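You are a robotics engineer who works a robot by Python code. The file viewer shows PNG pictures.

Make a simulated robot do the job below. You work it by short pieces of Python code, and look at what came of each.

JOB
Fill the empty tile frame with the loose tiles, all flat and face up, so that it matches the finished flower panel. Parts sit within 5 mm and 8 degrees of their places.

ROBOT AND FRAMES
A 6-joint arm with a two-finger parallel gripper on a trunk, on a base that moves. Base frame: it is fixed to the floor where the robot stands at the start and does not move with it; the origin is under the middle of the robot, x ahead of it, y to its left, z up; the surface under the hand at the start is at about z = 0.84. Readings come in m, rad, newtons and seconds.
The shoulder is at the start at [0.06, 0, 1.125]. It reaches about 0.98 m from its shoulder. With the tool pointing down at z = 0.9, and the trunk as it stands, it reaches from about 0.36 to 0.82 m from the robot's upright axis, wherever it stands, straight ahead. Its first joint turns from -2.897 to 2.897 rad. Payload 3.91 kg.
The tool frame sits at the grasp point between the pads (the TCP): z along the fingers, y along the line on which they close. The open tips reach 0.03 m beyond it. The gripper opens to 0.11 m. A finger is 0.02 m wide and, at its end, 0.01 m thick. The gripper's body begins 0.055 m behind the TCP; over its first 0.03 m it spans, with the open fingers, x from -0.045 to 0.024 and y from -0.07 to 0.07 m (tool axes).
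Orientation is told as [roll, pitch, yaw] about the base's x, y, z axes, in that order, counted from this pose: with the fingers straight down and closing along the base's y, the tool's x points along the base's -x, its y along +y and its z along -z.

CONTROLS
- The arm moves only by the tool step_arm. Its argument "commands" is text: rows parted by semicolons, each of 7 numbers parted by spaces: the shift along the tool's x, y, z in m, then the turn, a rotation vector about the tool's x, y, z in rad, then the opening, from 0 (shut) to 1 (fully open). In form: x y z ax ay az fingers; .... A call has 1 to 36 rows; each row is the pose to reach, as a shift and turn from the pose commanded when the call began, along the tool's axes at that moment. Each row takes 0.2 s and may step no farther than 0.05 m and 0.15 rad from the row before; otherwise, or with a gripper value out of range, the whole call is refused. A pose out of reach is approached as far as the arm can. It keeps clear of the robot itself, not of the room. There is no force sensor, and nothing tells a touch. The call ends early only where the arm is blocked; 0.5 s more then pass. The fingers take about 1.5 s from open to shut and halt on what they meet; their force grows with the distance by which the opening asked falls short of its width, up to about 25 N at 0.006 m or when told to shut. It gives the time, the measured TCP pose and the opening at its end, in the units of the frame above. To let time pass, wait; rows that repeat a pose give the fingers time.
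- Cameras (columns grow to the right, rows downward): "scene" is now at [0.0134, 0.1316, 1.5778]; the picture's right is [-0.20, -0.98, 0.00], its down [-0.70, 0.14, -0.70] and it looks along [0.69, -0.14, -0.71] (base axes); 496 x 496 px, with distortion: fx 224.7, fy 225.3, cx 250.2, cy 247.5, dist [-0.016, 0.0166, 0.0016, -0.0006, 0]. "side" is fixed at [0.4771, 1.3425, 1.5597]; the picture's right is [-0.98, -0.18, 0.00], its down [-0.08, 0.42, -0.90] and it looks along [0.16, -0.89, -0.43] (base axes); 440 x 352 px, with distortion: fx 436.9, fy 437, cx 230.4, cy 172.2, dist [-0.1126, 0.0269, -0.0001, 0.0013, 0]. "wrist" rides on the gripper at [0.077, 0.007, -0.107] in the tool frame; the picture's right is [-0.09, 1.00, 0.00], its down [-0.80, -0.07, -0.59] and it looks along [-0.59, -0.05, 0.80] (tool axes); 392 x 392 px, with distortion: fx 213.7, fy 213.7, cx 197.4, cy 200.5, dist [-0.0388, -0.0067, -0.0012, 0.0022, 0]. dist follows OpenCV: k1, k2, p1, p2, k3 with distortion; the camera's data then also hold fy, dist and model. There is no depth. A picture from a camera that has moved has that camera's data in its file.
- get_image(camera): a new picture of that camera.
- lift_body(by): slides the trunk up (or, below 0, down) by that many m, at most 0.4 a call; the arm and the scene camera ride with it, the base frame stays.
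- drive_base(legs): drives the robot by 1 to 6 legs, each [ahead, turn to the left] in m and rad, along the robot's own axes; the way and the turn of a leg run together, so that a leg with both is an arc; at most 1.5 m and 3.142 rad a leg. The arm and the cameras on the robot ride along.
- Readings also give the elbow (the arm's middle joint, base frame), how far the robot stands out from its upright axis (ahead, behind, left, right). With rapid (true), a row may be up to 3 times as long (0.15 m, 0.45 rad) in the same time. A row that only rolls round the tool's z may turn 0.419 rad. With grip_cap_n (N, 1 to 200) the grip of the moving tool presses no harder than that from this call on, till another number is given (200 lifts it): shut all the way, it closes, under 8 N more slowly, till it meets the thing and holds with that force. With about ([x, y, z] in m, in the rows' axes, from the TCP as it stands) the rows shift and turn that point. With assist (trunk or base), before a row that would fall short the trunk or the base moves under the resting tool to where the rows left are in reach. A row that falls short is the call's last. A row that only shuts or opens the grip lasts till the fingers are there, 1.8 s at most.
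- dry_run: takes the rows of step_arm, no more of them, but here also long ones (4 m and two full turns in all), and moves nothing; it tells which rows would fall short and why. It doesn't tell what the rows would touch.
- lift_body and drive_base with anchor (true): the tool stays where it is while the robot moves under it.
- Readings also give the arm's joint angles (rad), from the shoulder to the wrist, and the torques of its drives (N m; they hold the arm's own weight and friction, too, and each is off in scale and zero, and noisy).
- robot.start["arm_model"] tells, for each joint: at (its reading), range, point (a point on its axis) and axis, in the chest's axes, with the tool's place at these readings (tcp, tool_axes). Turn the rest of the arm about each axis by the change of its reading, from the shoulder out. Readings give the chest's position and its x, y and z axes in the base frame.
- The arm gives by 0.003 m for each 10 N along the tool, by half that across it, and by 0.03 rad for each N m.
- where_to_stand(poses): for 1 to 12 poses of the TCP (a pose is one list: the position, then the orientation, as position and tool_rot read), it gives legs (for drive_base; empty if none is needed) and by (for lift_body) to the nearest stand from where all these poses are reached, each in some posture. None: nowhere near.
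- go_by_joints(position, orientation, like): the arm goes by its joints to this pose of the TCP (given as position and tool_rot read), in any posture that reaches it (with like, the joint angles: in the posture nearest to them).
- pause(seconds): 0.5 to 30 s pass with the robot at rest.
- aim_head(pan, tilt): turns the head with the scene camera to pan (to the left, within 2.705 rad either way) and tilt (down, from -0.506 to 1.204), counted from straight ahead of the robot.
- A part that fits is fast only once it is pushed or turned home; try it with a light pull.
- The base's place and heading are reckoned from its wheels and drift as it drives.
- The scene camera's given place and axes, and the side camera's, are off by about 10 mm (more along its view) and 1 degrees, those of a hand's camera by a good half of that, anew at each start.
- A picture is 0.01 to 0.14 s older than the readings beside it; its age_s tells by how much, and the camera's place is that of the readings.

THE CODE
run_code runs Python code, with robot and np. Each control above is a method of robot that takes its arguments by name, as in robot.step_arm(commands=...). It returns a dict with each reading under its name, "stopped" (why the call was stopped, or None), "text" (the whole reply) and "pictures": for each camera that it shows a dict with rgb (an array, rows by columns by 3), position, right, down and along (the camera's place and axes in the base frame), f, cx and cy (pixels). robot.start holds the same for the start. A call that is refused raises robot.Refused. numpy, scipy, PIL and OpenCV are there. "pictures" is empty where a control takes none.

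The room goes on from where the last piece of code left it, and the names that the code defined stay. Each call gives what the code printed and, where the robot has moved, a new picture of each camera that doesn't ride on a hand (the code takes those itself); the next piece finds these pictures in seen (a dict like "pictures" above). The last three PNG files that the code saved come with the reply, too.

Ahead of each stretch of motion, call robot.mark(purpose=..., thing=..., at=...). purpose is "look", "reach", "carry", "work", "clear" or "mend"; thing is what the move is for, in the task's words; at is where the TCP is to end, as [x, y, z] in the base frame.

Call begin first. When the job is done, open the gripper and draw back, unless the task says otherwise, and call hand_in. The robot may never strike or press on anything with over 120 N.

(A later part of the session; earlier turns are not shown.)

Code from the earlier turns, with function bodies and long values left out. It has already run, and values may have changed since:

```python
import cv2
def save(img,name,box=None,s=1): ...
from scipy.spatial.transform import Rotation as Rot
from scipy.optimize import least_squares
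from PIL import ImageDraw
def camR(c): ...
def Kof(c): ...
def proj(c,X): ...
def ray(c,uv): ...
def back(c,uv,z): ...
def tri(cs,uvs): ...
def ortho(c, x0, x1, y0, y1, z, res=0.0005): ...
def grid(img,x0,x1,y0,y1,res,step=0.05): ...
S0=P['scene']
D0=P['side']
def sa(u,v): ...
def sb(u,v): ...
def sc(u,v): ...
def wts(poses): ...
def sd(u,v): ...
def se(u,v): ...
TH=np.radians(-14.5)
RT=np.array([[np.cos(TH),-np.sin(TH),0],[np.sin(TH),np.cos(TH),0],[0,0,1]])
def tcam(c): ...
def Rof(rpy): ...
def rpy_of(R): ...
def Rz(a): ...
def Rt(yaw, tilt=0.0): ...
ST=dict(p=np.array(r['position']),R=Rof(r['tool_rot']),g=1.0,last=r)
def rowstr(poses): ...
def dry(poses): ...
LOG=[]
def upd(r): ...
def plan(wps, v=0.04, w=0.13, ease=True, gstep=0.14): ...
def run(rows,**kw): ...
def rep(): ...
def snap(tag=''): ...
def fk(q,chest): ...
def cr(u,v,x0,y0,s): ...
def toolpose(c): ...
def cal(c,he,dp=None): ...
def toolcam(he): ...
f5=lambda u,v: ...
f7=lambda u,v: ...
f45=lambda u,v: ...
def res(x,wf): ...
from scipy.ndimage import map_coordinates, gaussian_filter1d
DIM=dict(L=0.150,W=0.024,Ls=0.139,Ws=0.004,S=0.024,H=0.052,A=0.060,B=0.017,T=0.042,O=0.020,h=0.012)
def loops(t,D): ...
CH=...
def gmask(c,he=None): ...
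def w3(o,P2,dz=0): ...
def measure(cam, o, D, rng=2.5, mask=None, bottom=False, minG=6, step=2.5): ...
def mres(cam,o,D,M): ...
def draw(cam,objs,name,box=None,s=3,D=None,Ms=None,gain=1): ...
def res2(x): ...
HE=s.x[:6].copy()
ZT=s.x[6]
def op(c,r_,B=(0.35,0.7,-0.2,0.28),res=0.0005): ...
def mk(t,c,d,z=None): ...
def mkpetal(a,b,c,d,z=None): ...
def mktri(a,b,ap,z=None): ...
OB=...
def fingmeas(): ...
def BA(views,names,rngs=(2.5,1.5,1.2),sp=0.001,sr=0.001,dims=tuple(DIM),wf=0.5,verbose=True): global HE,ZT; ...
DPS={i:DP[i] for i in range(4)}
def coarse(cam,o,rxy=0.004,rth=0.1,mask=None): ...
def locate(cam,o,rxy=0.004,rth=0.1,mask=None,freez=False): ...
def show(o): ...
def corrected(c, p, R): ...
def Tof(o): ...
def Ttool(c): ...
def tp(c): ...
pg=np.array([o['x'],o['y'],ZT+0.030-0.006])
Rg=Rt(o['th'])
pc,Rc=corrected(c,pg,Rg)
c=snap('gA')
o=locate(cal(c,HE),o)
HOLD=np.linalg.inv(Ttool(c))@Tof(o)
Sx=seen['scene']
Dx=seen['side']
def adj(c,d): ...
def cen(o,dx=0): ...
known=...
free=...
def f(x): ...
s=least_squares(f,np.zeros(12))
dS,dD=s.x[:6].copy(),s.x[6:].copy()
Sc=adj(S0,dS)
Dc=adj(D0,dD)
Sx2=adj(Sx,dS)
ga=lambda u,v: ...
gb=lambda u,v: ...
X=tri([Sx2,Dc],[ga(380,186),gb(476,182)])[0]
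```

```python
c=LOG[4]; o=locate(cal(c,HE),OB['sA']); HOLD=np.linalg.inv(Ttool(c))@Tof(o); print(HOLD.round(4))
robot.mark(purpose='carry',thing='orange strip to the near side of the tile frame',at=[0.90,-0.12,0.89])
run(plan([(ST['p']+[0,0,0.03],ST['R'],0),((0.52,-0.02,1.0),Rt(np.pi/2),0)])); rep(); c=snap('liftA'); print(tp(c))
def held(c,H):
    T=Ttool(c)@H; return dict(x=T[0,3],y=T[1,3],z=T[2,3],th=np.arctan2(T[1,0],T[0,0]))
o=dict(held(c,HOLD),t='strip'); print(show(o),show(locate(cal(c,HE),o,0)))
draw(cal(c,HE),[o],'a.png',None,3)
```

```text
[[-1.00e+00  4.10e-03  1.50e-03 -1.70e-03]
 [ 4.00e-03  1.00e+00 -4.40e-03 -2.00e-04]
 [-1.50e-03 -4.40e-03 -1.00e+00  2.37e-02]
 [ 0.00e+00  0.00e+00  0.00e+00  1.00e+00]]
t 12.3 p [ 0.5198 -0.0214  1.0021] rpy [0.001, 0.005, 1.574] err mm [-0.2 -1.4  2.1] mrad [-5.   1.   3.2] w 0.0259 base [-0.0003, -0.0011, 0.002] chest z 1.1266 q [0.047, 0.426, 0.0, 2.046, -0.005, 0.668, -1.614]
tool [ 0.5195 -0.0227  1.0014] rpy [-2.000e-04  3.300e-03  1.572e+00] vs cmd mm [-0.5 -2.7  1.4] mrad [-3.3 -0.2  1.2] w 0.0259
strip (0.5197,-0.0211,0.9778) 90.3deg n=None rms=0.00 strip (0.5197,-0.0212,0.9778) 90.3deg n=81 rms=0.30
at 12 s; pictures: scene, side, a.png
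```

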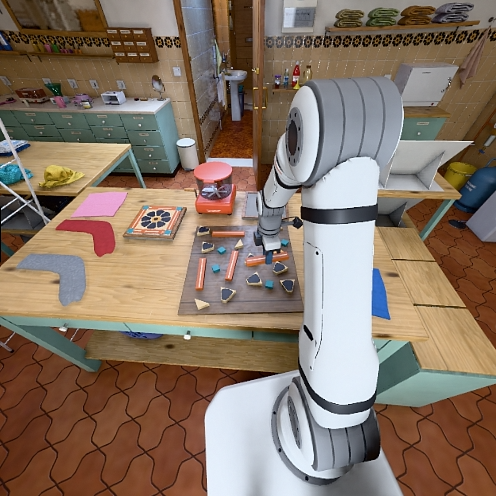

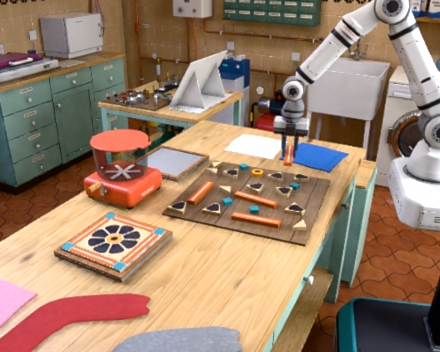

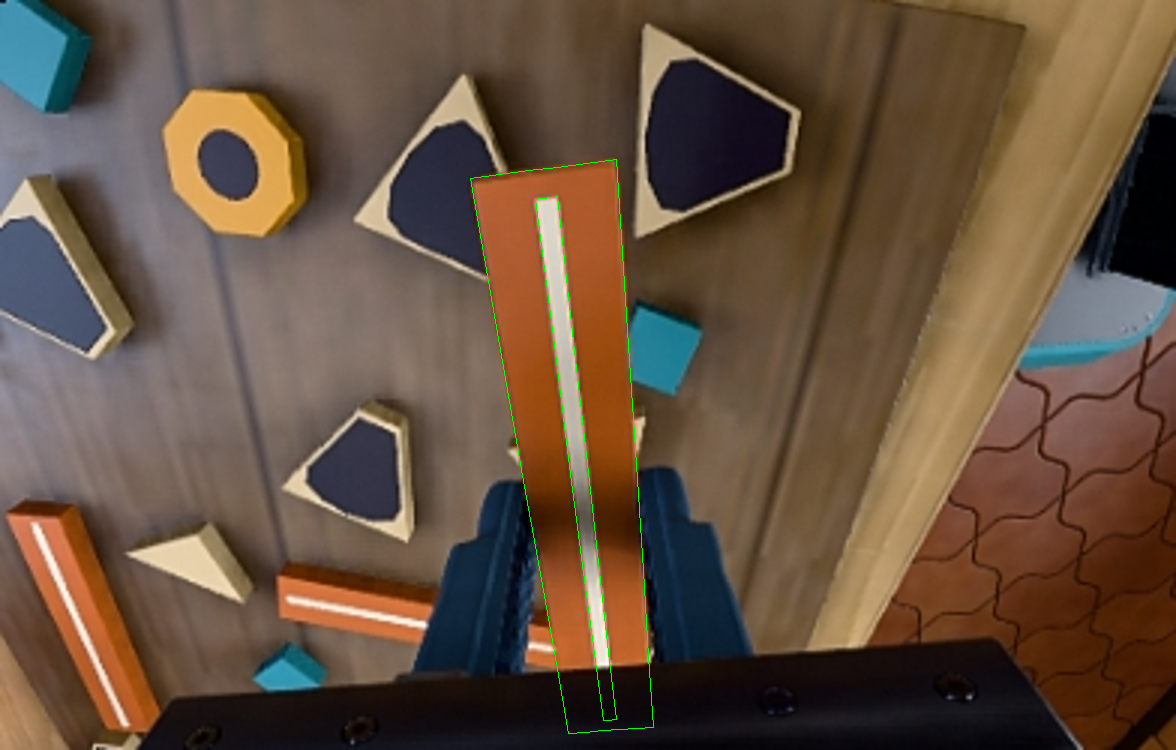

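```python
def resync(r):
    upd(r); ST['p']=ST['pm'].copy(); ST['R']=ST['Rm'].copy()
r=robot.drive_base(legs=[[0,1.305],[0.11,0],[0,-1.571]]); print(r['text']); resync(r)
c=snap('drv'); print(tp(c))
cam=cal(c,HE)
oo={n:locate(cam,OB[n],0.012,0.1) for n in('p1','p2','oc','q1','p3')}
for n,o in oo.items(): print(n,show(o),'| d',np.round([(o['x']-OB[n]['x'])*1000,(o['y']-OB[n]['y'])*1000,np.degrees(o['th']-OB[n]['th'])],1))
draw(cam,oo.values(),'a.png',None,3)
```

```text
clock: 21.2
position: [0.53, -0.0269, 1.0014]
tool_rot: [-0.004, 0.0, 1.319]
width: 0.0259
joint angles: [0.051, 0.426, 0.0, 2.047, 0.002, 0.663, -1.623]
joint torques: [-0.44, -17.72, -0.29, -6.1, 0.03, 0.09, 0.16]
elbow: [0.2812, 0.0514, 1.4736]
trunk travel left (down, up): [-0.55, 0.06]
robot x, y, heading: [0.0319, 0.1241, -0.251]
stands out: [0.576, 0.26, 0.263, 0.263]
chest position: [0.0327, 0.1239, 1.1251]
chest axes: [[0.9685, -0.249, -0.0007], [0.249, 0.9685, -0.0002], [0.0007, 0.0, 1.0]]
head pan, tilt: [-0.199, 0.799]
tool [ 0.5292 -0.0277  1.0012] rpy [-0.0043 -0.0018  1.3181] vs cmd mm [-0.8 -0.8 -0.2] mrad [ 1.6 -0.8 -0.9] w 0.0259
p1 petal (0.4690,-0.0941,0.8584) -5.9deg n=83 rms=0.21 | d [-0.9  2.2  0.5]
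p2 petal (0.5574,-0.0805,0.8584) -51.7deg n=55 rms=0.16 | d [-0.6  2.9  0.6]
oc oct (0.6351,-0.1034,0.8584) 33.4deg n=58 rms=0.10 | d [-0.1  3.5 -1. ]
q1 sq (0.4914,-0.0265,0.8584) -114.9deg n=47 rms=0.20 | d [-1.1  2.1  0.2]
p3 petal (0.5223,0.0296,0.8584) -80.9deg n=23 rms=0.28 | d [-1.3  3.2  0.1]
at 21 s; pictures: scene, side, a.png
```

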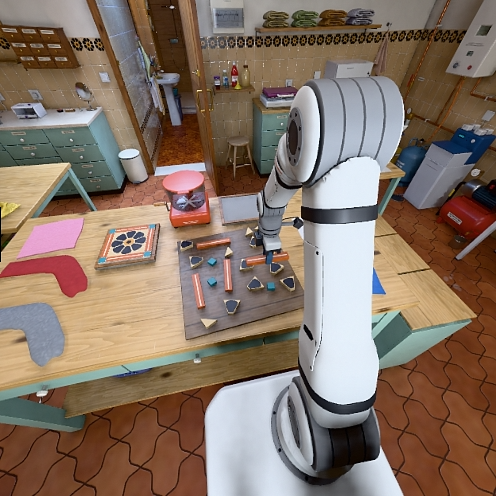

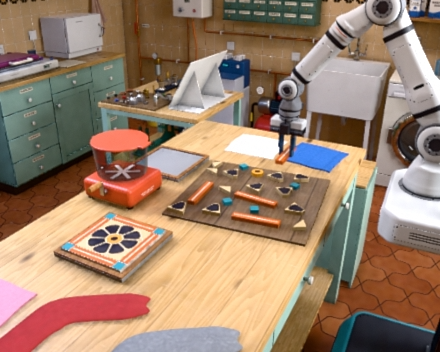

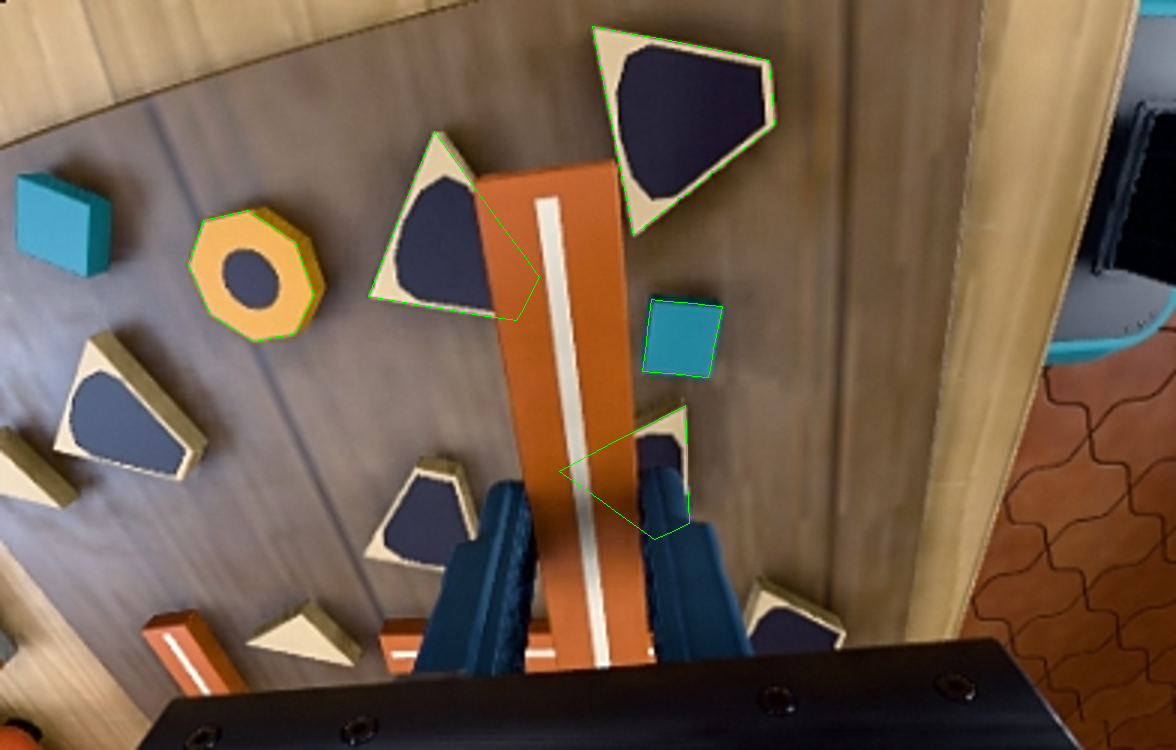

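```python
r=robot.drive_base(legs=[[0.082,0]]); print(r['text']); resync(r)
c=snap('drv2'); print(tp(c))
bx,by,bh=r['robot x, y, heading']; print('base uv',(RT.T@[bx,by,0]).round(3))
def UV(u,v,z): return RT@np.array([u,v,z])
tgt=UV(0.87,0.11,0.985)
print(dry([(tgt,Rt(TH+np.pi/2),0),(UV(0.90,0.11,0.92),Rt(TH+np.pi/2),0),(UV(0.90,0.11,0.885),Rt(TH+np.pi/2),0)]))
```

```text
clock: 22.7
position: [0.6065, -0.0535, 1.0007]
tool_rot: [-0.005, -0.002, 1.313]
width: 0.0259
joint angles: [0.051, 0.426, 0.0, 2.047, 0.002, 0.663, -1.623]
joint torques: [-0.66, -17.75, -0.52, -6.13, 0.03, 0.16, 0.11]
elbow: [0.3577, 0.0258, 1.4726]
trunk travel left (down, up): [-0.55, 0.06]
robot x, y, heading: [0.1084, 0.1066, -0.26]
stands out: [0.576, 0.26, 0.263, 0.263]
chest position: [0.1101, 0.1018, 1.1248]
chest axes: [[0.9667, -0.2558, -0.0007], [0.2558, 0.9667, 0.0], [0.0007, -0.0002, 1.0]]
head pan, tilt: [-0.199, 0.799]
tool [ 0.6052 -0.0536  1.0003] rpy [-2.5000e-03 -2.0000e-04  1.3123e+00] vs cmd mm [-1.3 -0.1 -0.4] mrad [-1.1  2.9 -0.7] w 0.0259
base uv [0.078 0.13  0.   ]
every row is in reach
at 23 s; pictures: scene, side
```

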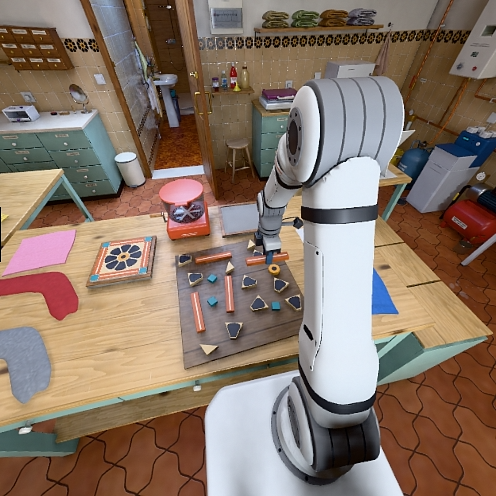

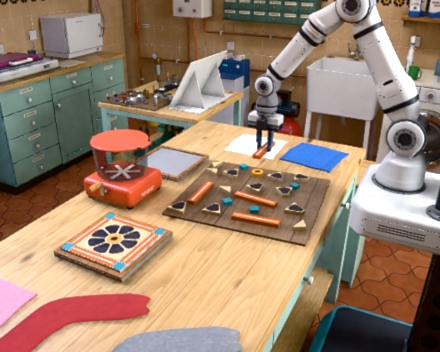

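```python
run(plan([(UV(0.875,0.115,0.995),Rt(TH+np.pi/2),0)])); rep(); c=snap('fr1'); print(tp(c)); save(c['rgb'],'a.png',(0,0,392,260),3)
run(plan([(UV(0.897,0.11,0.925),Rt(TH+np.pi/2),0)],v=0.03)); rep(); c=snap('fr2'); print(tp(c)); save(c['rgb'],'b.png',(0,0,392,260),3)
```

```text
t 24.8 p [ 0.8764 -0.107   0.9943] rpy [-0.005, -0.002, 1.313] err mm [ 0.5  0.7 -0.7] mrad [ 0.7 -5.3 -4.7] w 0.0259 base [0.1083, 0.1066, -0.26] chest z 1.1248 q [0.009, 1.08, 0.0, 0.812, 0.002, 1.246, -1.581]
tool [ 0.8768 -0.1082  0.9937] rpy [-4.0000e-03  5.0000e-04  1.3113e+00] vs cmd mm [ 0.9 -0.5 -1.3] mrad [-1.5 -3.7 -6.4] w 0.0259
t 26.1 p [ 0.8955 -0.1198  0.9243] rpy [-0.005, -0.002, 1.313] err mm [-0.5 -1.7 -0.7] mrad [ 0.7 -5.3 -4.7] w 0.0259 base [0.1084, 0.1066, -0.26] chest z 1.1248 q [0.019, 1.26, 0.0, 0.634, 0.002, 1.243, -1.59]
tool [ 0.8962 -0.1213  0.9238] rpy [-3.400e-03  6.000e-04  1.313e+00] vs cmd mm [ 0.3 -3.2 -1.2] mrad [-1.4 -3.2 -4.7] w 0.0259
at 26 s; pictures: scene, side, a.png, b.png
```

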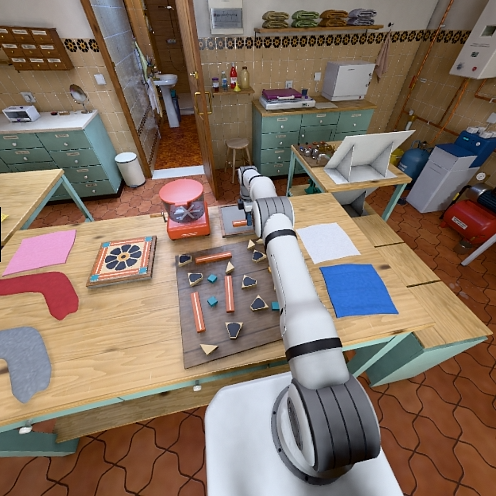

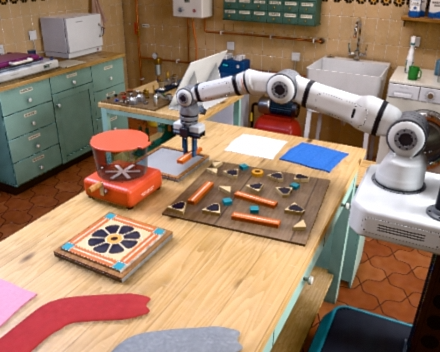

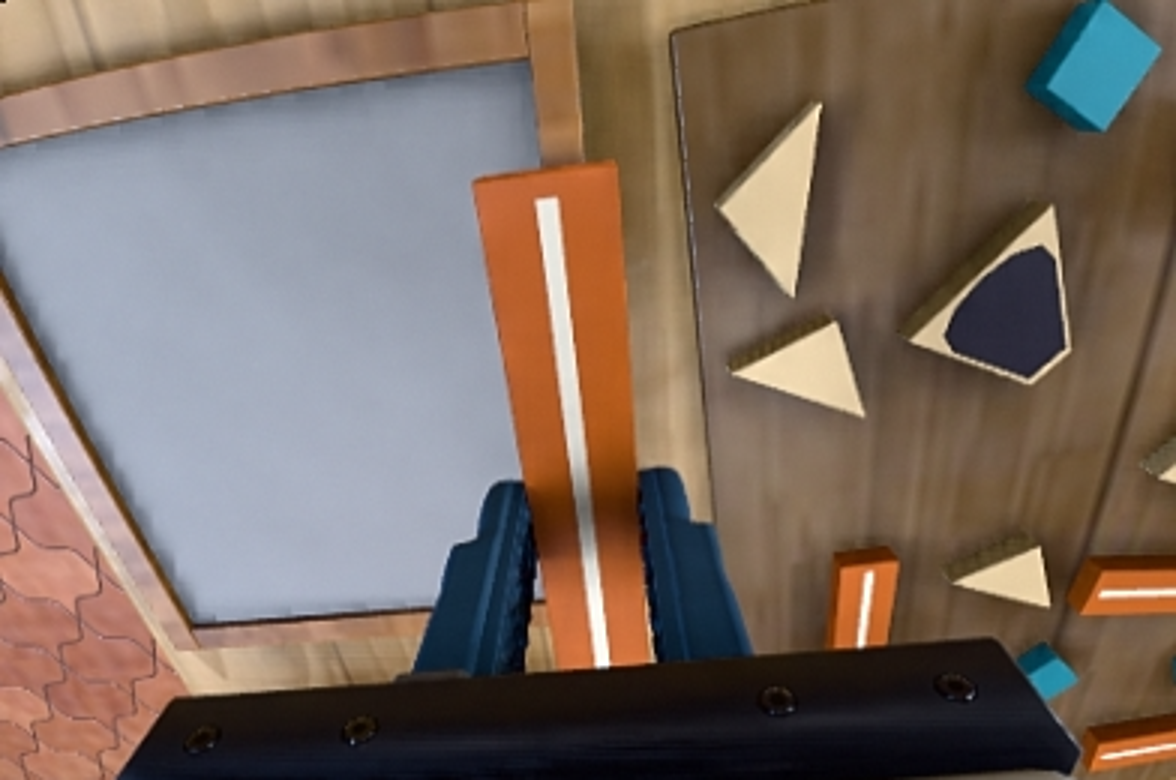

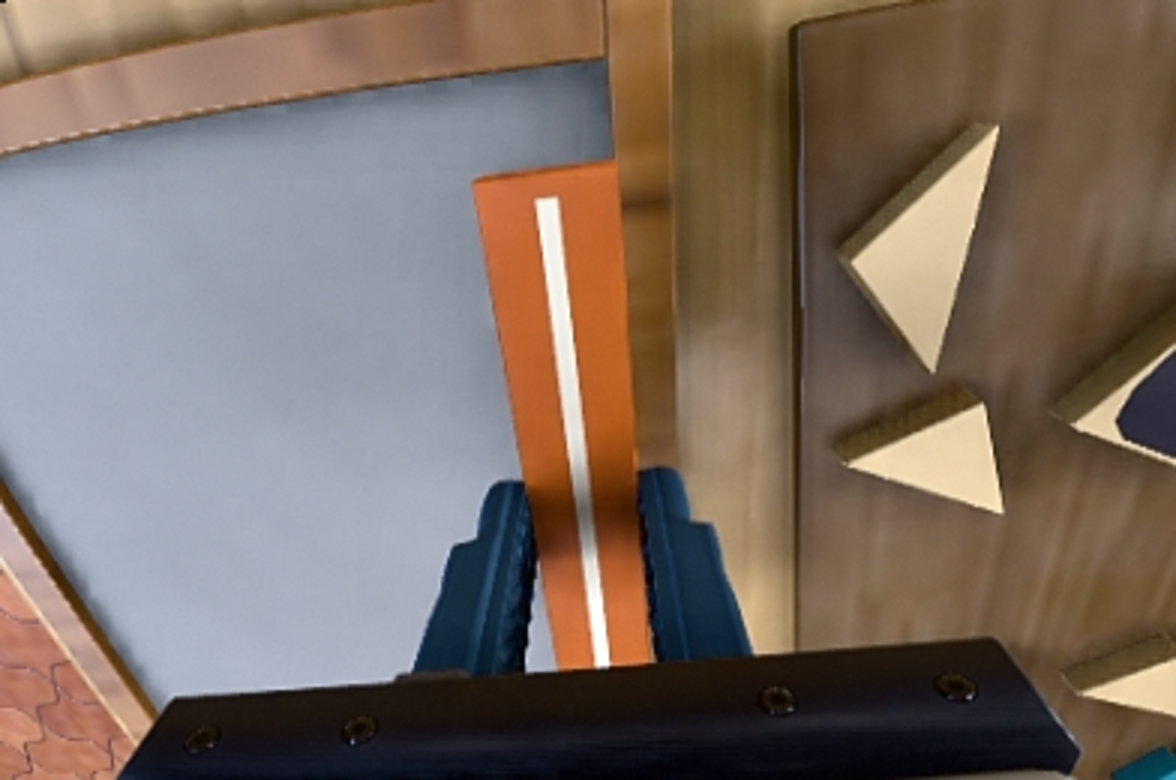

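```python
print([(i,c['tag']) for i,c in enumerate(LOG)])
s3=lambda u,v:cr(u,v,0,0,3)
def bk(i,u,v,z=None): return back(cal(LOG[i],HE),[s3(u,v)],ZT if z is None else z)[0,:2]
OB['t3']=mktri(bk(8,821,103),bk(8,794,298),bk(8,720,207))
OB['t4']=mktri(bk(8,732,372),bk(8,864,417),bk(8,835,322))
OB['p7']=mkpetal(bk(8,1053,205),bk(8,907,340),bk(8,1072,352),bk(8,1030,384))
OB['t2']=mktri(bk(8,950,582),bk(8,1050,607),bk(8,1040,546))
def hmask(c,H,t):
    m=gmask(c); tc=toolcam(HE); lp=loops(t,DIM)[0]
    pts=np.concatenate([np.c_[lp,np.full(len(lp),z),np.ones(len(lp))] for z in(0,-DIM['h'])])@H.T
    k=np.zeros_like(m); cv2.fillConvexPoly(k,cv2.convexHull(np.round(proj(tc,pts[:,:3])).astype(np.int32)),1)
    return m|cv2.dilate(k,np.ones((7,7),np.uint8))
for i in(5,6,7,8,9): LOG[i]['mask']=hmask(LOG[i],HOLD,'strip')
for n in('t3','t4','p7','t2'):
    OB[n]=locate(cal(LOG[8],HE),OB[n],0.002,0.06); print(n,show(OB[n]))
    if n[0]=='t' and n!='t2': print('   ',show(locate(cal(LOG[9],HE),OB[n],0.004,0.06)),show(locate(cal(LOG[9],HE),OB[n],0.004,0.06,freez=True)))
def edgepts(cam,A,B,out,ch,mask,rng=2.0,minG=3,step=2.0,trim=0.004):
    # A,B: 3D ends; out: 3D outward direction; the channel falls going outward. rows: t,u,v,nu,nv
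    L=np.linalg.norm(B-A); n=int(L/0.002); ts=np.linspace(trim/L,1-trim/L,n); X=A+(B-A)*ts[:,None]
    uv=proj(cam,X); tg=proj(cam,X+(B-A)*1e-3)-uv; tg/=np.linalg.norm(tg,axis=1)[:,None]+1e-12
    nn=np.c_[tg[:,1],-tg[:,0]]; nn*=np.sign(((proj(cam,X+out*1e-3)-uv)*nn).sum(1))[:,None]
    ss=np.arange(-rng-1,rng+1.01,0.25); o=[]; last=None
    for j in range(n):
        u,v=uv[j]
        if not(4<u<387 and 4<v<387) or mask[int(round(v)),int(round(u))]: continue
        if last is not None and np.linalg.norm(uv[j]-last)<step: continue
        last=uv[j]
        pts=uv[j]+ss[None,:,None]*nn[j]+np.array([-.8,0,.8])[:,None,None]*tg[j]
        g=-gaussian_filter1d(map_coordinates(ch,[pts[...,1],pts[...,0]],order=1,mode='nearest').mean(0),2.0,order=1)*4
        i=np.argmax(g[4:-4])+4
        if g[i]<minG or g[i]<g[i-1] or g[i]<g[i+1]: continue
        d=ss[i]+0.25*0.5*(g[i-1]-g[i+1])/(g[i-1]-2*g[i]+g[i+1]-1e-9); o.append([ts[j],*(uv[j]+d*nn[j]),*nn[j]])
    return np.array(o).reshape(-1,5)
def fseg(F,k,lev):
    # side k: 0 N(+x),1 W,2 S,3 E; lev: 0 inner top,1 inner foot,2 outer top
    Rk=Rz(F['th']+k*np.pi/2); a=F['Fo'] if lev==2 else F['Fi']; z=F['zb'] if lev==1 else F['zr']
    c0=np.array([F['x'],F['y'],z]); return c0+Rk@[a,-a,0],c0+Rk@[a,a,0],Rk[:,0]
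def fmeasure(cam,F,mask,rng=2.0,sides=(0,1,2,3),tops=True):
    img=cam['rgb'].astype(float); out=[]
    for k in sides:
        A,B,n=fseg(F,k,0); facing=(cam['position']-A)@n<0
        M=edgepts(cam,*fseg(F,k,1 if facing else 0),img@np.array([-0.35,0.2,0.8]),mask,rng,minG=6)
        if len(M)>3: out.append((k,1 if facing else 0,M))
        if facing and tops and abs((cam['position']-A)@n)>0.07:
            M=edgepts(cam,A,B,n,-img@np.array([0.4,0.3,0.3]),mask,rng,minG=6)
            if len(M)>3: out.append((k,0,M))
    return out
def fres(cam,F,FM):
    o=[np.zeros(0)]
    for k,lev,M in FM:
        A,B,_=fseg(F,k,lev); o.append(((proj(cam,A+(B-A)*M[:,:1])-M[:,1:3])*M[:,3:5]).sum(1))
    return np.concatenate(o)
def fdraw(im,cam,F,box=(0,0),s=3):
    d=ImageDraw.Draw(im)
    for k in range(4):
        for lev,col in((0,(255,255,0)),(1,(0,255,255))):
            A,B,n=fseg(F,k,lev)
            if lev==1 and (cam['position']-A)@n>0: continue
            uv=proj(cam,A+(B-A)*np.linspace(0,1,30)[:,None]); uv=uv[uv[:,0]>-500]
            if len(uv)>1: d.line([tuple(p) for p in (uv+.5-np.array(box[:2]))*s-.5],fill=col)
    return im
for z in(0.852,0.856,0.86):
    a=bk(8,529,59,z); b=bk(8,192,629,z); print(z,a,b,np.linalg.norm(a-b)/np.sqrt(2),bk(9,607,57,z))
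a=bk(8,529,59,0.856); b=bk(8,192,629,0.856); d=b-a
FR=dict(x=(a[0]+b[0])/2,y=(a[1]+b[1])/2,th=np.arctan2(d[1],d[0])-np.pi/4,Fi=np.linalg.norm(d)/np.sqrt(8),Fo=0.118,zr=0.856,zb=0.852); print(FR)
for i,n in((8,'a'),(9,'b')):
    cam=cal(LOG[i],HE); fdraw(draw(cam,[OB[k] for k in('t3','t4','p7','t2')],None,(0,0,392,260)),cam,FR).save(n+'.png')
```

```text
[(0, 'start'), (1, 'in1'), (2, 'in2'), (3, 'in3'), (4, 'gA'), (5, 'liftA'), (6, 'drv'), (7, 'drv2'), (8, 'fr1'), (9, 'fr2')]
t3 tri (0.8015,-0.1415,0.8584) -19.0deg n=70 rms=0.24
    tri (0.8013,-0.1417,0.8584) -18.9deg n=72 rms=0.14 tri (0.8018,-0.1420,0.8598) -18.9deg n=72 rms=0.08
t4 tri (0.7920,-0.0842,0.8584) -127.2deg n=64 rms=0.10
    tri (0.7919,-0.0841,0.8584) -126.9deg n=69 rms=0.14 tri (0.7926,-0.0851,0.8601) -126.9deg n=69 rms=0.08
p7 petal (0.7188,-0.0724,0.8584) -59.3deg n=80 rms=0.19
t2 tri (0.7148,0.0490,0.8584) -125.4deg n=47 rms=0.12
0.852 [ 0.85990712 -0.20665814] [ 1.11894733 -0.05815033] 0.21113549993327949 [ 0.85953613 -0.20692983]
0.856 [ 0.8597266  -0.20626371] [ 1.11473692 -0.06006623] 0.20785087054068932 [ 0.85971501 -0.2066623 ]
0.86 [ 0.85954607 -0.20586928] [ 1.11052652 -0.06198214] 0.20456624114809924 [ 0.85989389 -0.20639477]
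{'x': np.float64(0.9872317592130159), 'y': np.float64(-0.13316497307363265), 'th': np.float64(-0.2648422520103867), 'Fi': np.float64(0.10392543527034466), 'Fo': 0.118, 'zr': 0.856, 'zb': 0.852}
at 26 s; pictures: a.png, b.png
```

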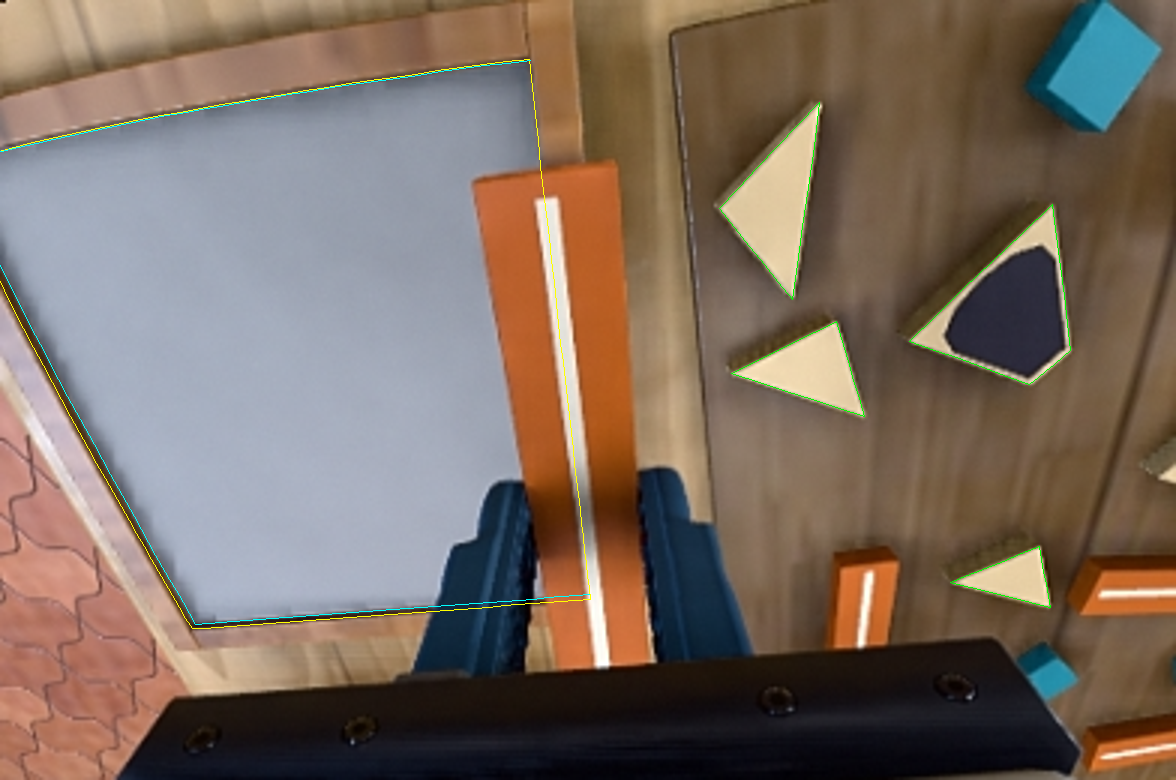

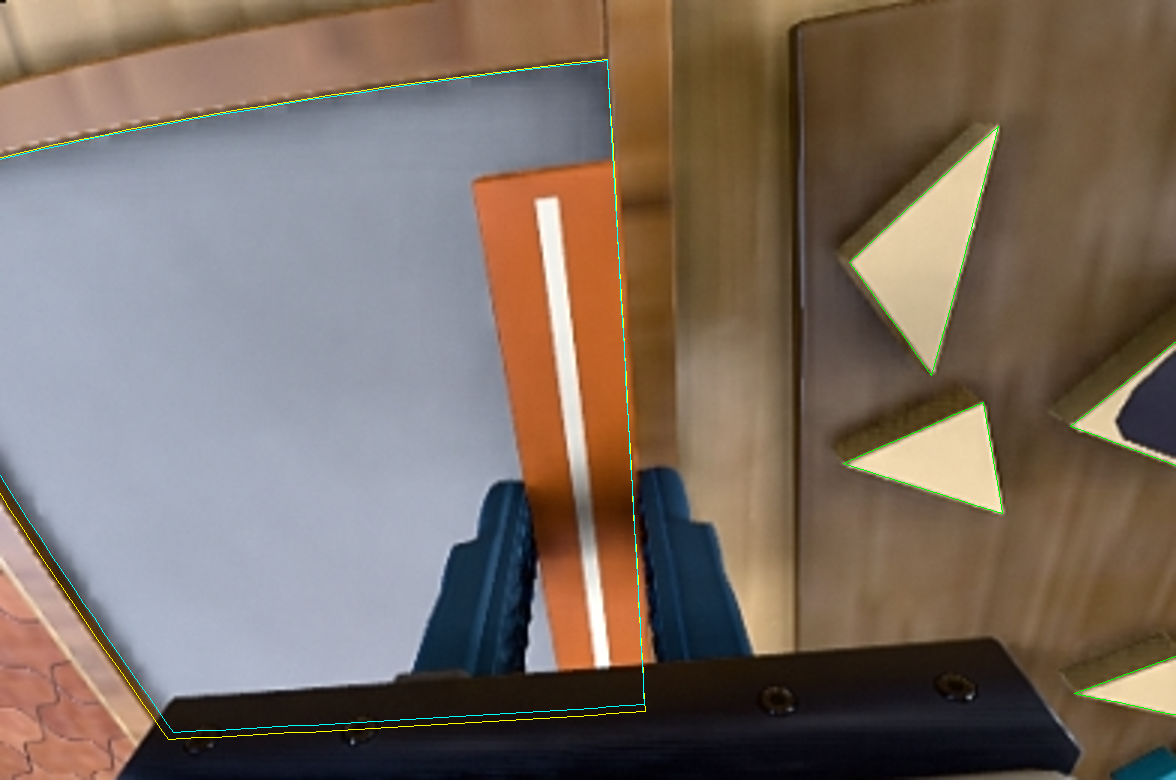

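```python
def fBA(views,names,fk_=('x','y','th','Fi','zr','zb'),sp=0.0008,sr=0.0012,dims=()):
    global FR
    for rg in(2.5,1.5,1.2):
        MM=[];FM={}
        for i in views:
            c=cal(LOG[i],HE,DPS.get(i)); m=LOG[i].get('mask',gmask(c))
            for n in names:
                M=measure(c,OB[n],DIM,rg,m)
                if len(M)>3: MM.append((i,n,M))
            FM[i]=fmeasure(c,FR,m,rg)
        nv=len(views); nf=len(fk_); nd=len(dims)
        def un(x):
            F=dict(FR,**dict(zip(fk_,x[:nf]))); D=dict(DIM,**dict(zip(dims,x[nf:nf+nd]))); y=x[nf+nd:]; dp=y[:6*nv].reshape(-1,6); oo=y[6*nv:].reshape(-1,3)
            return F,D,dp,{n:dict(OB[n],x=o[0],y=o[1],th=o[2]) for n,o in zip(names,oo)}
        def f(x):
            F,D,dp,oo=un(x); cs={i:cal(LOG[i],HE,dp[j]) for j,i in enumerate(views)}
            r_=np.concatenate([mres(cs[i],oo[n],D,M) for i,n,M in MM]+[fres(cs[i],F,FM[i]) for i in views]); r_=np.sign(r_)*np.sqrt(2*0.09*(np.sqrt(1+r_**2/0.09)-1))
            return np.r_[r_,(dp[:,:3]/sp*.4).ravel(),(dp[:,3:]/sr*.4).ravel()]
        x0=np.r_[[FR[k] for k in fk_],[DIM[k] for k in dims],np.concatenate([DPS.get(i,np.zeros(6)) for i in views]),np.concatenate([[OB[n][k] for k in('x','y','th')] for n in names])]
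        s=least_squares(f,x0,x_scale=0.001,max_nfev=15)
        FR,D,dp,oo=un(s.x); OB.update(oo); DIM.update(D)
        for j,i in enumerate(views): DPS[i]=dp[j].copy()
    sd_=np.sqrt(np.diag(np.linalg.pinv(s.jac.T@s.jac)))*0.4
    print('rms',np.sqrt(np.mean(s.fun**2)).round(3),{k:round(float(v),4) for k,v in FR.items()},'sd',(sd_[:nf]*1000).round(2),{k:round(DIM[k]*1000,2) for k in dims})
    for i in views:
        c=cal(LOG[i],HE,DPS[i]); print(i,(DPS[i]*1000).round(1),[(k,l,len(M),fres(c,FR,[(k,l,M)]).mean().round(2)) for k,l,M in FM[i]])
DIM.update(L=0.1497,W=0.0268,Ls=0.1405,Ws=0.0041,S=0.0267,H=0.0516,A=0.0599,B=0.0175,O=0.0213,h=0.013)
fBA([8,9],['t3','t4','p7','t2'])
fBA([8,9],['t3','t4','p7','t2'],dims=('T',))
cam=cal(LOG[9],HE,DPS[9]); fdraw(draw(cam,[],None,(0,140,100,250),9),cam,FR,(0,140),9).save('a.png')
cam=cal(LOG[8],HE,DPS[8]); fdraw(draw(cam,[],None,(10,140,160,230),8),cam,FR,(10,140),8).save('b.png')
```

```text
rms 0.127 {'x': 0.9881, 'y': -0.1335, 'th': -0.2666, 'Fi': 0.1041, 'Fo': 0.118, 'zr': 0.8552, 'zb': 0.8498} sd [0.98 0.66 0.96 0.61 1.28 1.31] {}
8 [ 0.1 -0.1 -1.6  0.2  0.2  0.8] [(0, 1, 41, np.float64(-0.02)), (0, 0, 40, np.float64(-0.06)), (1, 1, 28, np.float64(0.05)), (1, 0, 28, np.float64(0.08)), (2, 0, 12, np.float64(-0.21)), (3, 1, 56, np.float64(0.04))]
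9 [-0.1  0.1 -1.5 -0.3 -0.9 -0.8] [(0, 1, 23, np.float64(-0.01)), (0, 0, 21, np.float64(0.02)), (2, 1, 7, np.float64(-0.07)), (3, 1, 76, np.float64(-0.01))]
rms 0.127 {'x': 0.9882, 'y': -0.1334, 'th': -0.2666, 'Fi': 0.1042, 'Fo': 0.118, 'zr': 0.8552, 'zb': 0.8497} sd [1.   0.67 0.96 0.63 1.28 1.31] {'T': np.float64(41.59)}
8 [ 0.1 -0.1 -1.4  0.2  0.2  0.7] [(0, 1, 41, np.float64(-0.02)), (0, 0, 40, np.float64(-0.06)), (1, 1, 28, np.float64(0.05)), (1, 0, 28, np.float64(0.08)), (2, 0, 12, np.float64(-0.21)), (3, 1, 56, np.float64(0.04))]
9 [-0.1  0.1 -1.3 -0.3 -0.8 -0.8] [(0, 1, 23, np.float64(-0.01)), (0, 0, 21, np.float64(0.02)), (2, 1, 7, np.float64(-0.07)), (3, 1, 76, np.float64(-0.01))]
at 26 s; pictures: a.png, b.png
```

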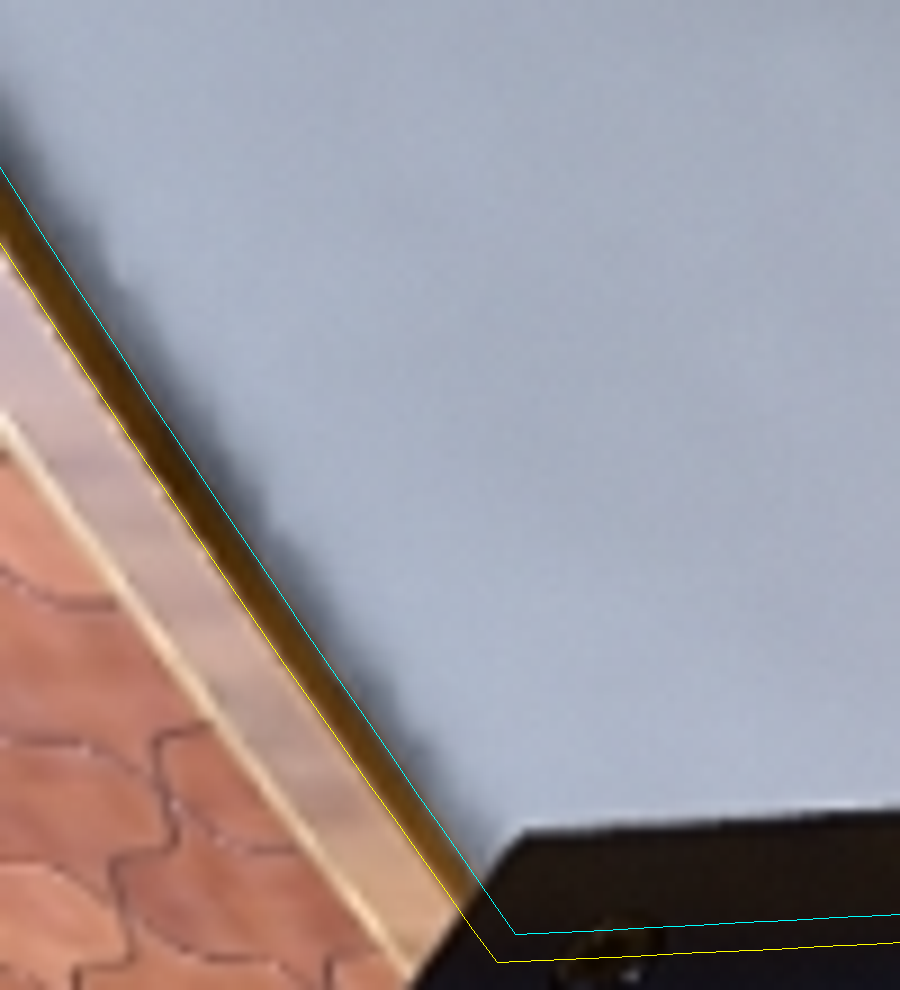

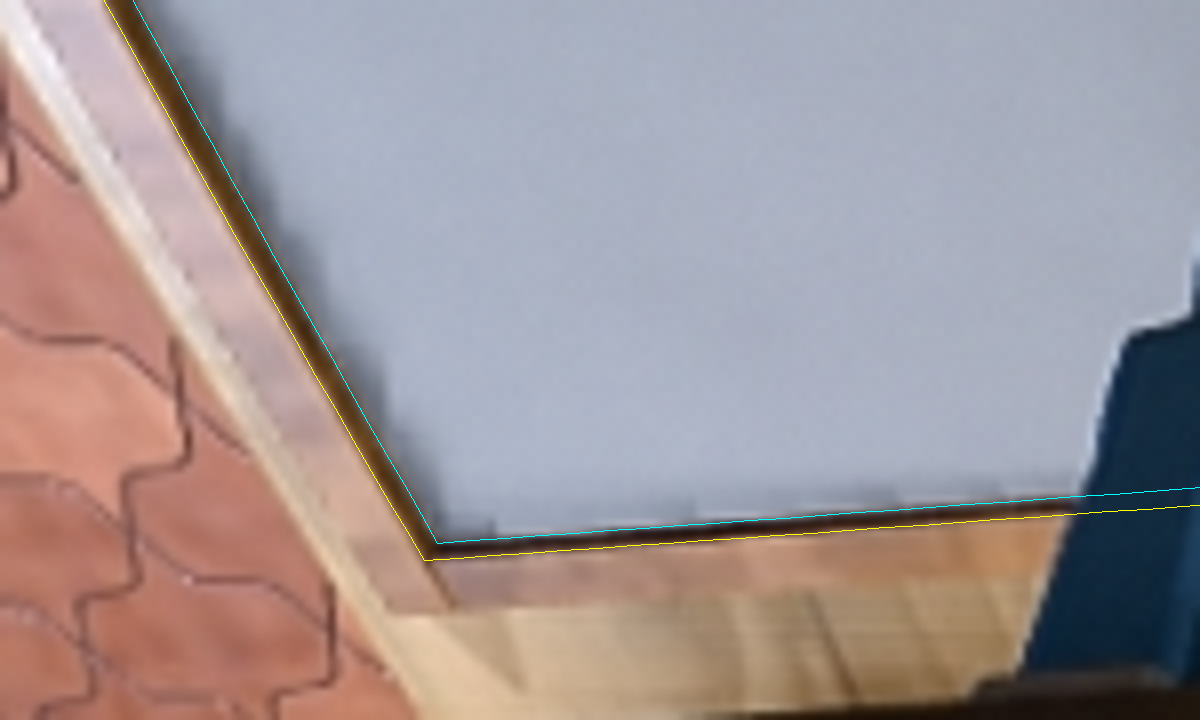

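```python
DIM['T']=0.0416
ZP=FR['zb']+DIM['h']
STATIC={n:OB[n] for n in('t3','t4','p7','t2')}   # tiles whose place is known at this stand
BIAS=np.r_[0,0,-0.0014,0,0,0]
def localize(c,mask=None,sp=0.001,sr=0.0013,useF=True,skip=(),verbose=True,sides=(0,1,2,3)):
    mask=c.get('mask',None) if mask is None else mask
    if mask is None: mask=gmask(c)
    dp=BIAS.copy()
    # prior: mean of the camera's place and the TCP reading
    pt,Rtl=toolpose(c); pr=BIAS+0.5*np.r_[c['p']-pt,Rot.from_matrix(c['R']@Rtl.T).as_rotvec()]; dp=pr.copy()
    for rg in(4.0,2.0,1.2,1.2):
        cam=cal(c,HE,dp); MM=[]
        for n,o in STATIC.items():
            if n in skip or np.hypot(o['x']-pt[0],o['y']-pt[1])>0.25: continue
            if rg>3 and o['t']=='petal' and len(STATIC)>12: pass
            M=measure(cam,o,DIM,rg,mask,minG=7)
            if len(M)>3: MM.append((n,M))
        FM=fmeasure(cam,FR,mask,rg,sides) if useF else []
        def f(x,raw=False):
            cam=cal(c,HE,x); r_=np.concatenate([mres(cam,STATIC[n],DIM,M) for n,M in MM]+[fres(cam,FR,FM)])
            if raw: return r_
            r_=np.sign(r_)*np.sqrt(0.09*np.log1p(r_**2/0.09)) if rg<3 else np.sign(r_)*np.sqrt(2*0.25*(np.sqrt(1+r_**2/0.25)-1))
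            return np.r_[r_,(x[:3]-pr[:3])/sp*.6,(x[3:]-pr[3:])/sr*.6]
        s=least_squares(f,dp,x_scale=0.001,max_nfev=20); dp=s.x
    c['dp']=dp; cam=cal(c,HE,dp)
    if verbose:
        print(' loc dp',(dp*1000).round(1),'sd',(np.sqrt(np.diag(np.linalg.inv(s.jac.T@s.jac)))[:3]*600).round(2),'med|r|',np.median(np.abs(f(dp,True))).round(2) if len(f(dp,True)) else None,
          {n:(len(M),float(np.median(np.abs(mres(cam,STATIC[n],DIM,M))).round(2))) for n,M in MM},[(k,l,len(M),float(np.median(fres(cam,FR,[(k,l,M)])).round(2))) for k,l,M in FM])
    return cam
def Ttrue(c):
    T=Ttool(c); dp=c.get('dp',BIAS); T[:3,3]+=dp[:3]; T[:3,:3]=Rot.from_rotvec(dp[3:]).as_matrix()@T[:3,:3]; return T
def TF():
    T=np.eye(4); T[:3,:3]=Rz(FR['th']); T[:3,3]=[FR['x'],FR['y'],ZP]; return T
def slot(r_,ang,th=None,dz=0):
    # tile pose at radius r_ and angle ang (deg; 0 far, 90 left, 180 near) in the frame
    a=np.radians(ang); T=np.eye(4); T[:3,:3]=Rz(a if th is None else np.radians(th)); T[:3,3]=[r_*np.cos(a),r_*np.sin(a),dz]; return TF()@T
def up(T,dz): T=T.copy(); T[2,3]+=dz; return T
def herr(c,Tt):
    Th=Ttrue(c)@HOLD; d=Rz(FR['th']).T@(Th[:3,3]-Tt[:3,3]); a=Rz(FR['th']).T@Rot.from_matrix(Th[:3,:3]@Tt[:3,:3].T).as_rotvec()
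    print(' held tile off target (frame axes) mm',(d*1000).round(2),'mrad',(a*1000).round(1)); return d,a
def cmdfor(c,Ttile,H=None):
    # command that puts the held tile (or, with H=I, the tool) at Ttile, from the picture c taken at the present command
    Tn=Ttile@np.linalg.inv(HOLD if H is None else H); Tc=Ttrue(c)
    return c['pc']+(Tn[:3,3]-Tc[:3,3]), Tn[:3,:3]@Tc[:3,:3].T@c['Rc']
def objT(T,t): return dict(t=t,x=T[0,3],y=T[1,3],z=T[2,3],th=np.arctan2(T[1,0],T[0,0]))
def view(c,name,objs=(),box=(0,0,392,250),s=3,fr=True):
    cam=cal(c,HE,c.get('dp',BIAS)); im=draw(cam,objs,None,box,s)
    if fr: fdraw(im,cam,FR,box,s)
    im.save(name)
c=LOG[9]; cam=localize(c)
o=objT(Ttrue(c)@HOLD,'strip'); print(show(o),show(locate(cam,o,0,freez=True)))
Tt=slot(0.0893,180,90); pc,Rc=cmdfor(c,up(Tt,0.009))
robot.mark(purpose='carry',thing='orange strip to the near side of the tile frame',at=(Tt@np.linalg.inv(HOLD))[:3,3].round(4).tolist())
run(plan([(pc,Rc,0)],v=0.015)); rep(); c=snap('hovA'); c['mask']=hmask(c,HOLD,'strip'); print(tp(c)); cam=localize(c); herr(c,Tt)
view(c,'a.png',[objT(Tt,'strip')])
```

```text
loc dp [-0.2  0.  -1.4  0.5 -1.2 -0.9] sd [0.11 0.08 0.11] med|r| 0.07 {'t3': (64, 0.06), 't4': (51, 0.05), 'p7': (22, 0.06), 't2': (17, 0.09)} [(0, 1, 23, -0.03), (0, 0, 21, 0.05), (2, 1, 7, -0.1), (3, 1, 76, 0.02)]
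strip (0.8968,-0.1196,0.8987) 75.4deg n=None rms=0.00 strip (0.8968,-0.1199,0.8985) 75.3deg n=83 rms=0.19
t 27.2 p [ 0.9004 -0.1074  0.8964] rpy [-0.003, 0.0, 1.304] err mm [-0.9  0.9 -1.6] mrad [ 0.9 -3.4 -1.7] w 0.0259 base [0.1084, 0.1066, -0.26] chest z 1.1248 q [0.002, 1.306, 0.0, 0.613, 0.0, 1.22, -1.564]
tool [ 0.9007 -0.1079  0.8962] rpy [-1.1000e-03  6.0000e-04  1.3033e+00] vs cmd mm [-0.6  0.4 -1.8] mrad [ 0.7 -1.4 -2.4] w 0.0259
 loc dp [-0.  -1.2 -0.7 -0.4 -2.2  1.5] sd [0.1  0.07 0.11] med|r| 0.09 {'t3': (68, 0.09), 't4': (60, 0.09), 't2': (4, 0.08)} [(0, 1, 14, 0.02), (0, 0, 13, 0.12), (2, 1, 10, -0.17), (3, 1, 30, -0.04)]
 held tile off target (frame axes) mm [-1.3   2.15  9.07] mrad [1.  1.1 4.7]
at 27 s; pictures: scene, side, a.png
```

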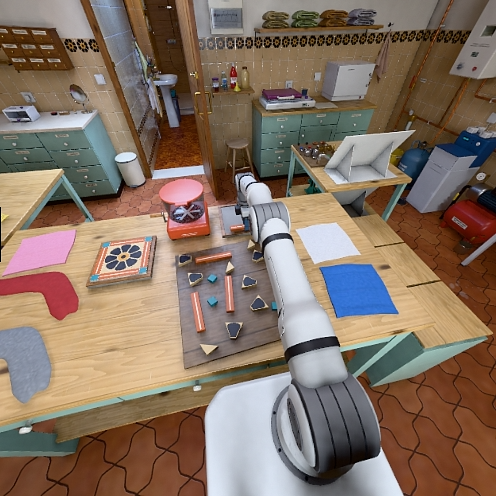

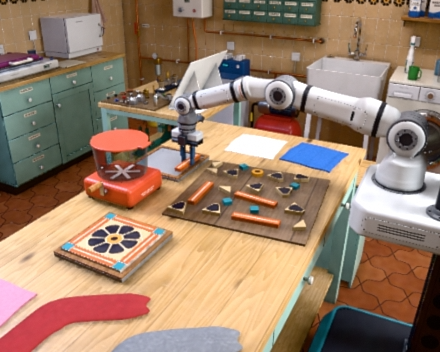

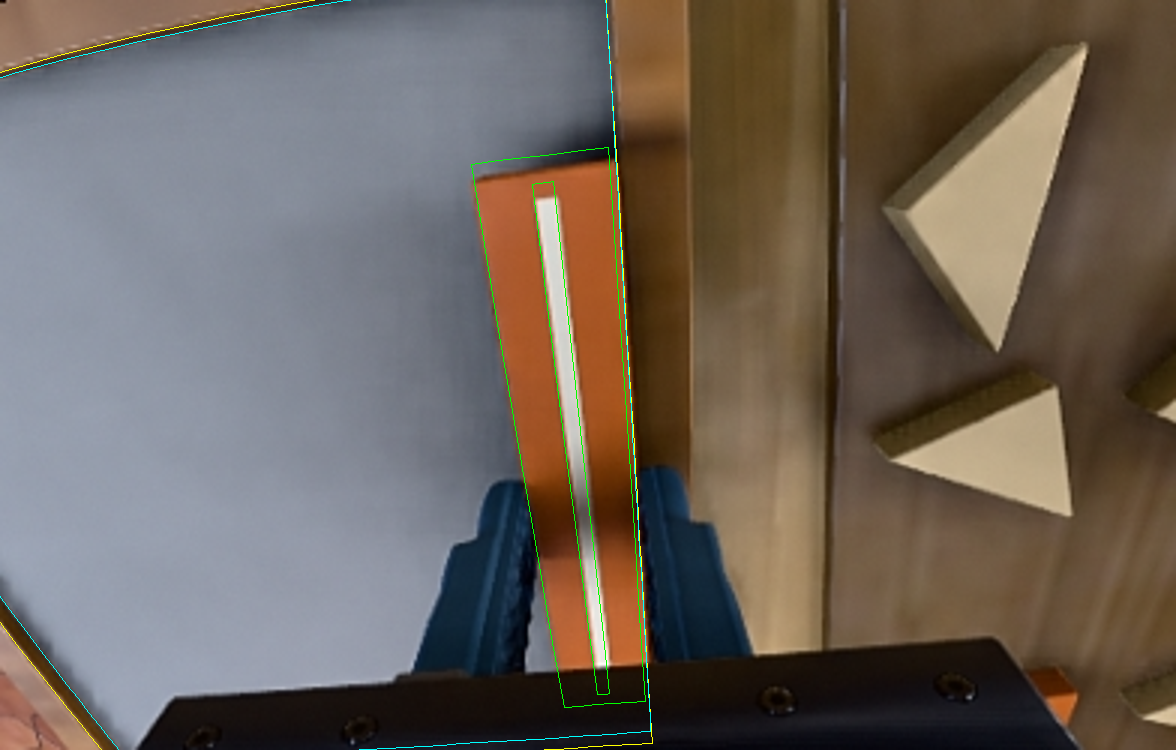

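```python
def lower(c,Tt,dz=0.001,Tfin=None,tag='low',t='strip',H=None):
    d=(Ttrue(c)@HOLD)[2,3]-Tt[2,3]
    p1,R1=cmdfor(c,up(Tt,max(d-0.001,dz))); p2,R2=cmdfor(c,up(Tt,dz+0.002)); p3,R3=cmdfor(c,up(Tt if Tfin is None else Tfin,dz))
    run([(p1,R1,0),((p1+p2)/2,R1,0),(p2,R2,0),(p3,R3,0)]); rep()
    c=snap(tag); c['mask']=hmask(c,HOLD,t); print(tp(c)); localize(c); herr(c,Tt if Tfin is None else Tfin); return c
c=lower(c,Tt,0.001)
view(c,'a.png',[objT(Tt,'strip')])
o=objT(Ttrue(c)@HOLD,'strip'); print(show(o),show(locate(cal(c,HE,c['dp']),o,0,freez=True)))
```

```text
t 28.1 p [ 0.9019 -0.11    0.8917] rpy [-0.003, 0.0, 1.304] err mm [-0.   0.7  1.8] mrad [ 2.2 -2.6  2.9] w 0.0259 base [0.1084, 0.1066, -0.26] chest z 1.1248 q [0.003, 1.333, 0.0, 0.574, 0.0, 1.232, -1.567]
tool [ 0.9019 -0.1113  0.8903] rpy [-0.0023 -0.0017  1.3039] vs cmd mm [ 0.  -0.6  0.4] mrad [ 4.  -2.4  2.9] w 0.0259
 loc dp [ 0.9 -0.3 -1.1 -1.4 -0.8  0.9] sd [0.1  0.07 0.11] med|r| 0.1 {'t3': (68, 0.12), 't4': (61, 0.09)} [(0, 1, 13, -0.03), (0, 0, 11, 0.13), (2, 1, 11, -0.28), (3, 1, 31, -0.04)]
 held tile off target (frame axes) mm [1.39 0.36 2.83] mrad [2.  1.  4.6]
strip (0.9035,-0.1099,0.8656) 75.0deg n=None rms=0.00 strip (0.9035,-0.1101,0.8660) 74.9deg n=83 rms=0.22
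at 28 s; pictures: scene, side, a.png
```

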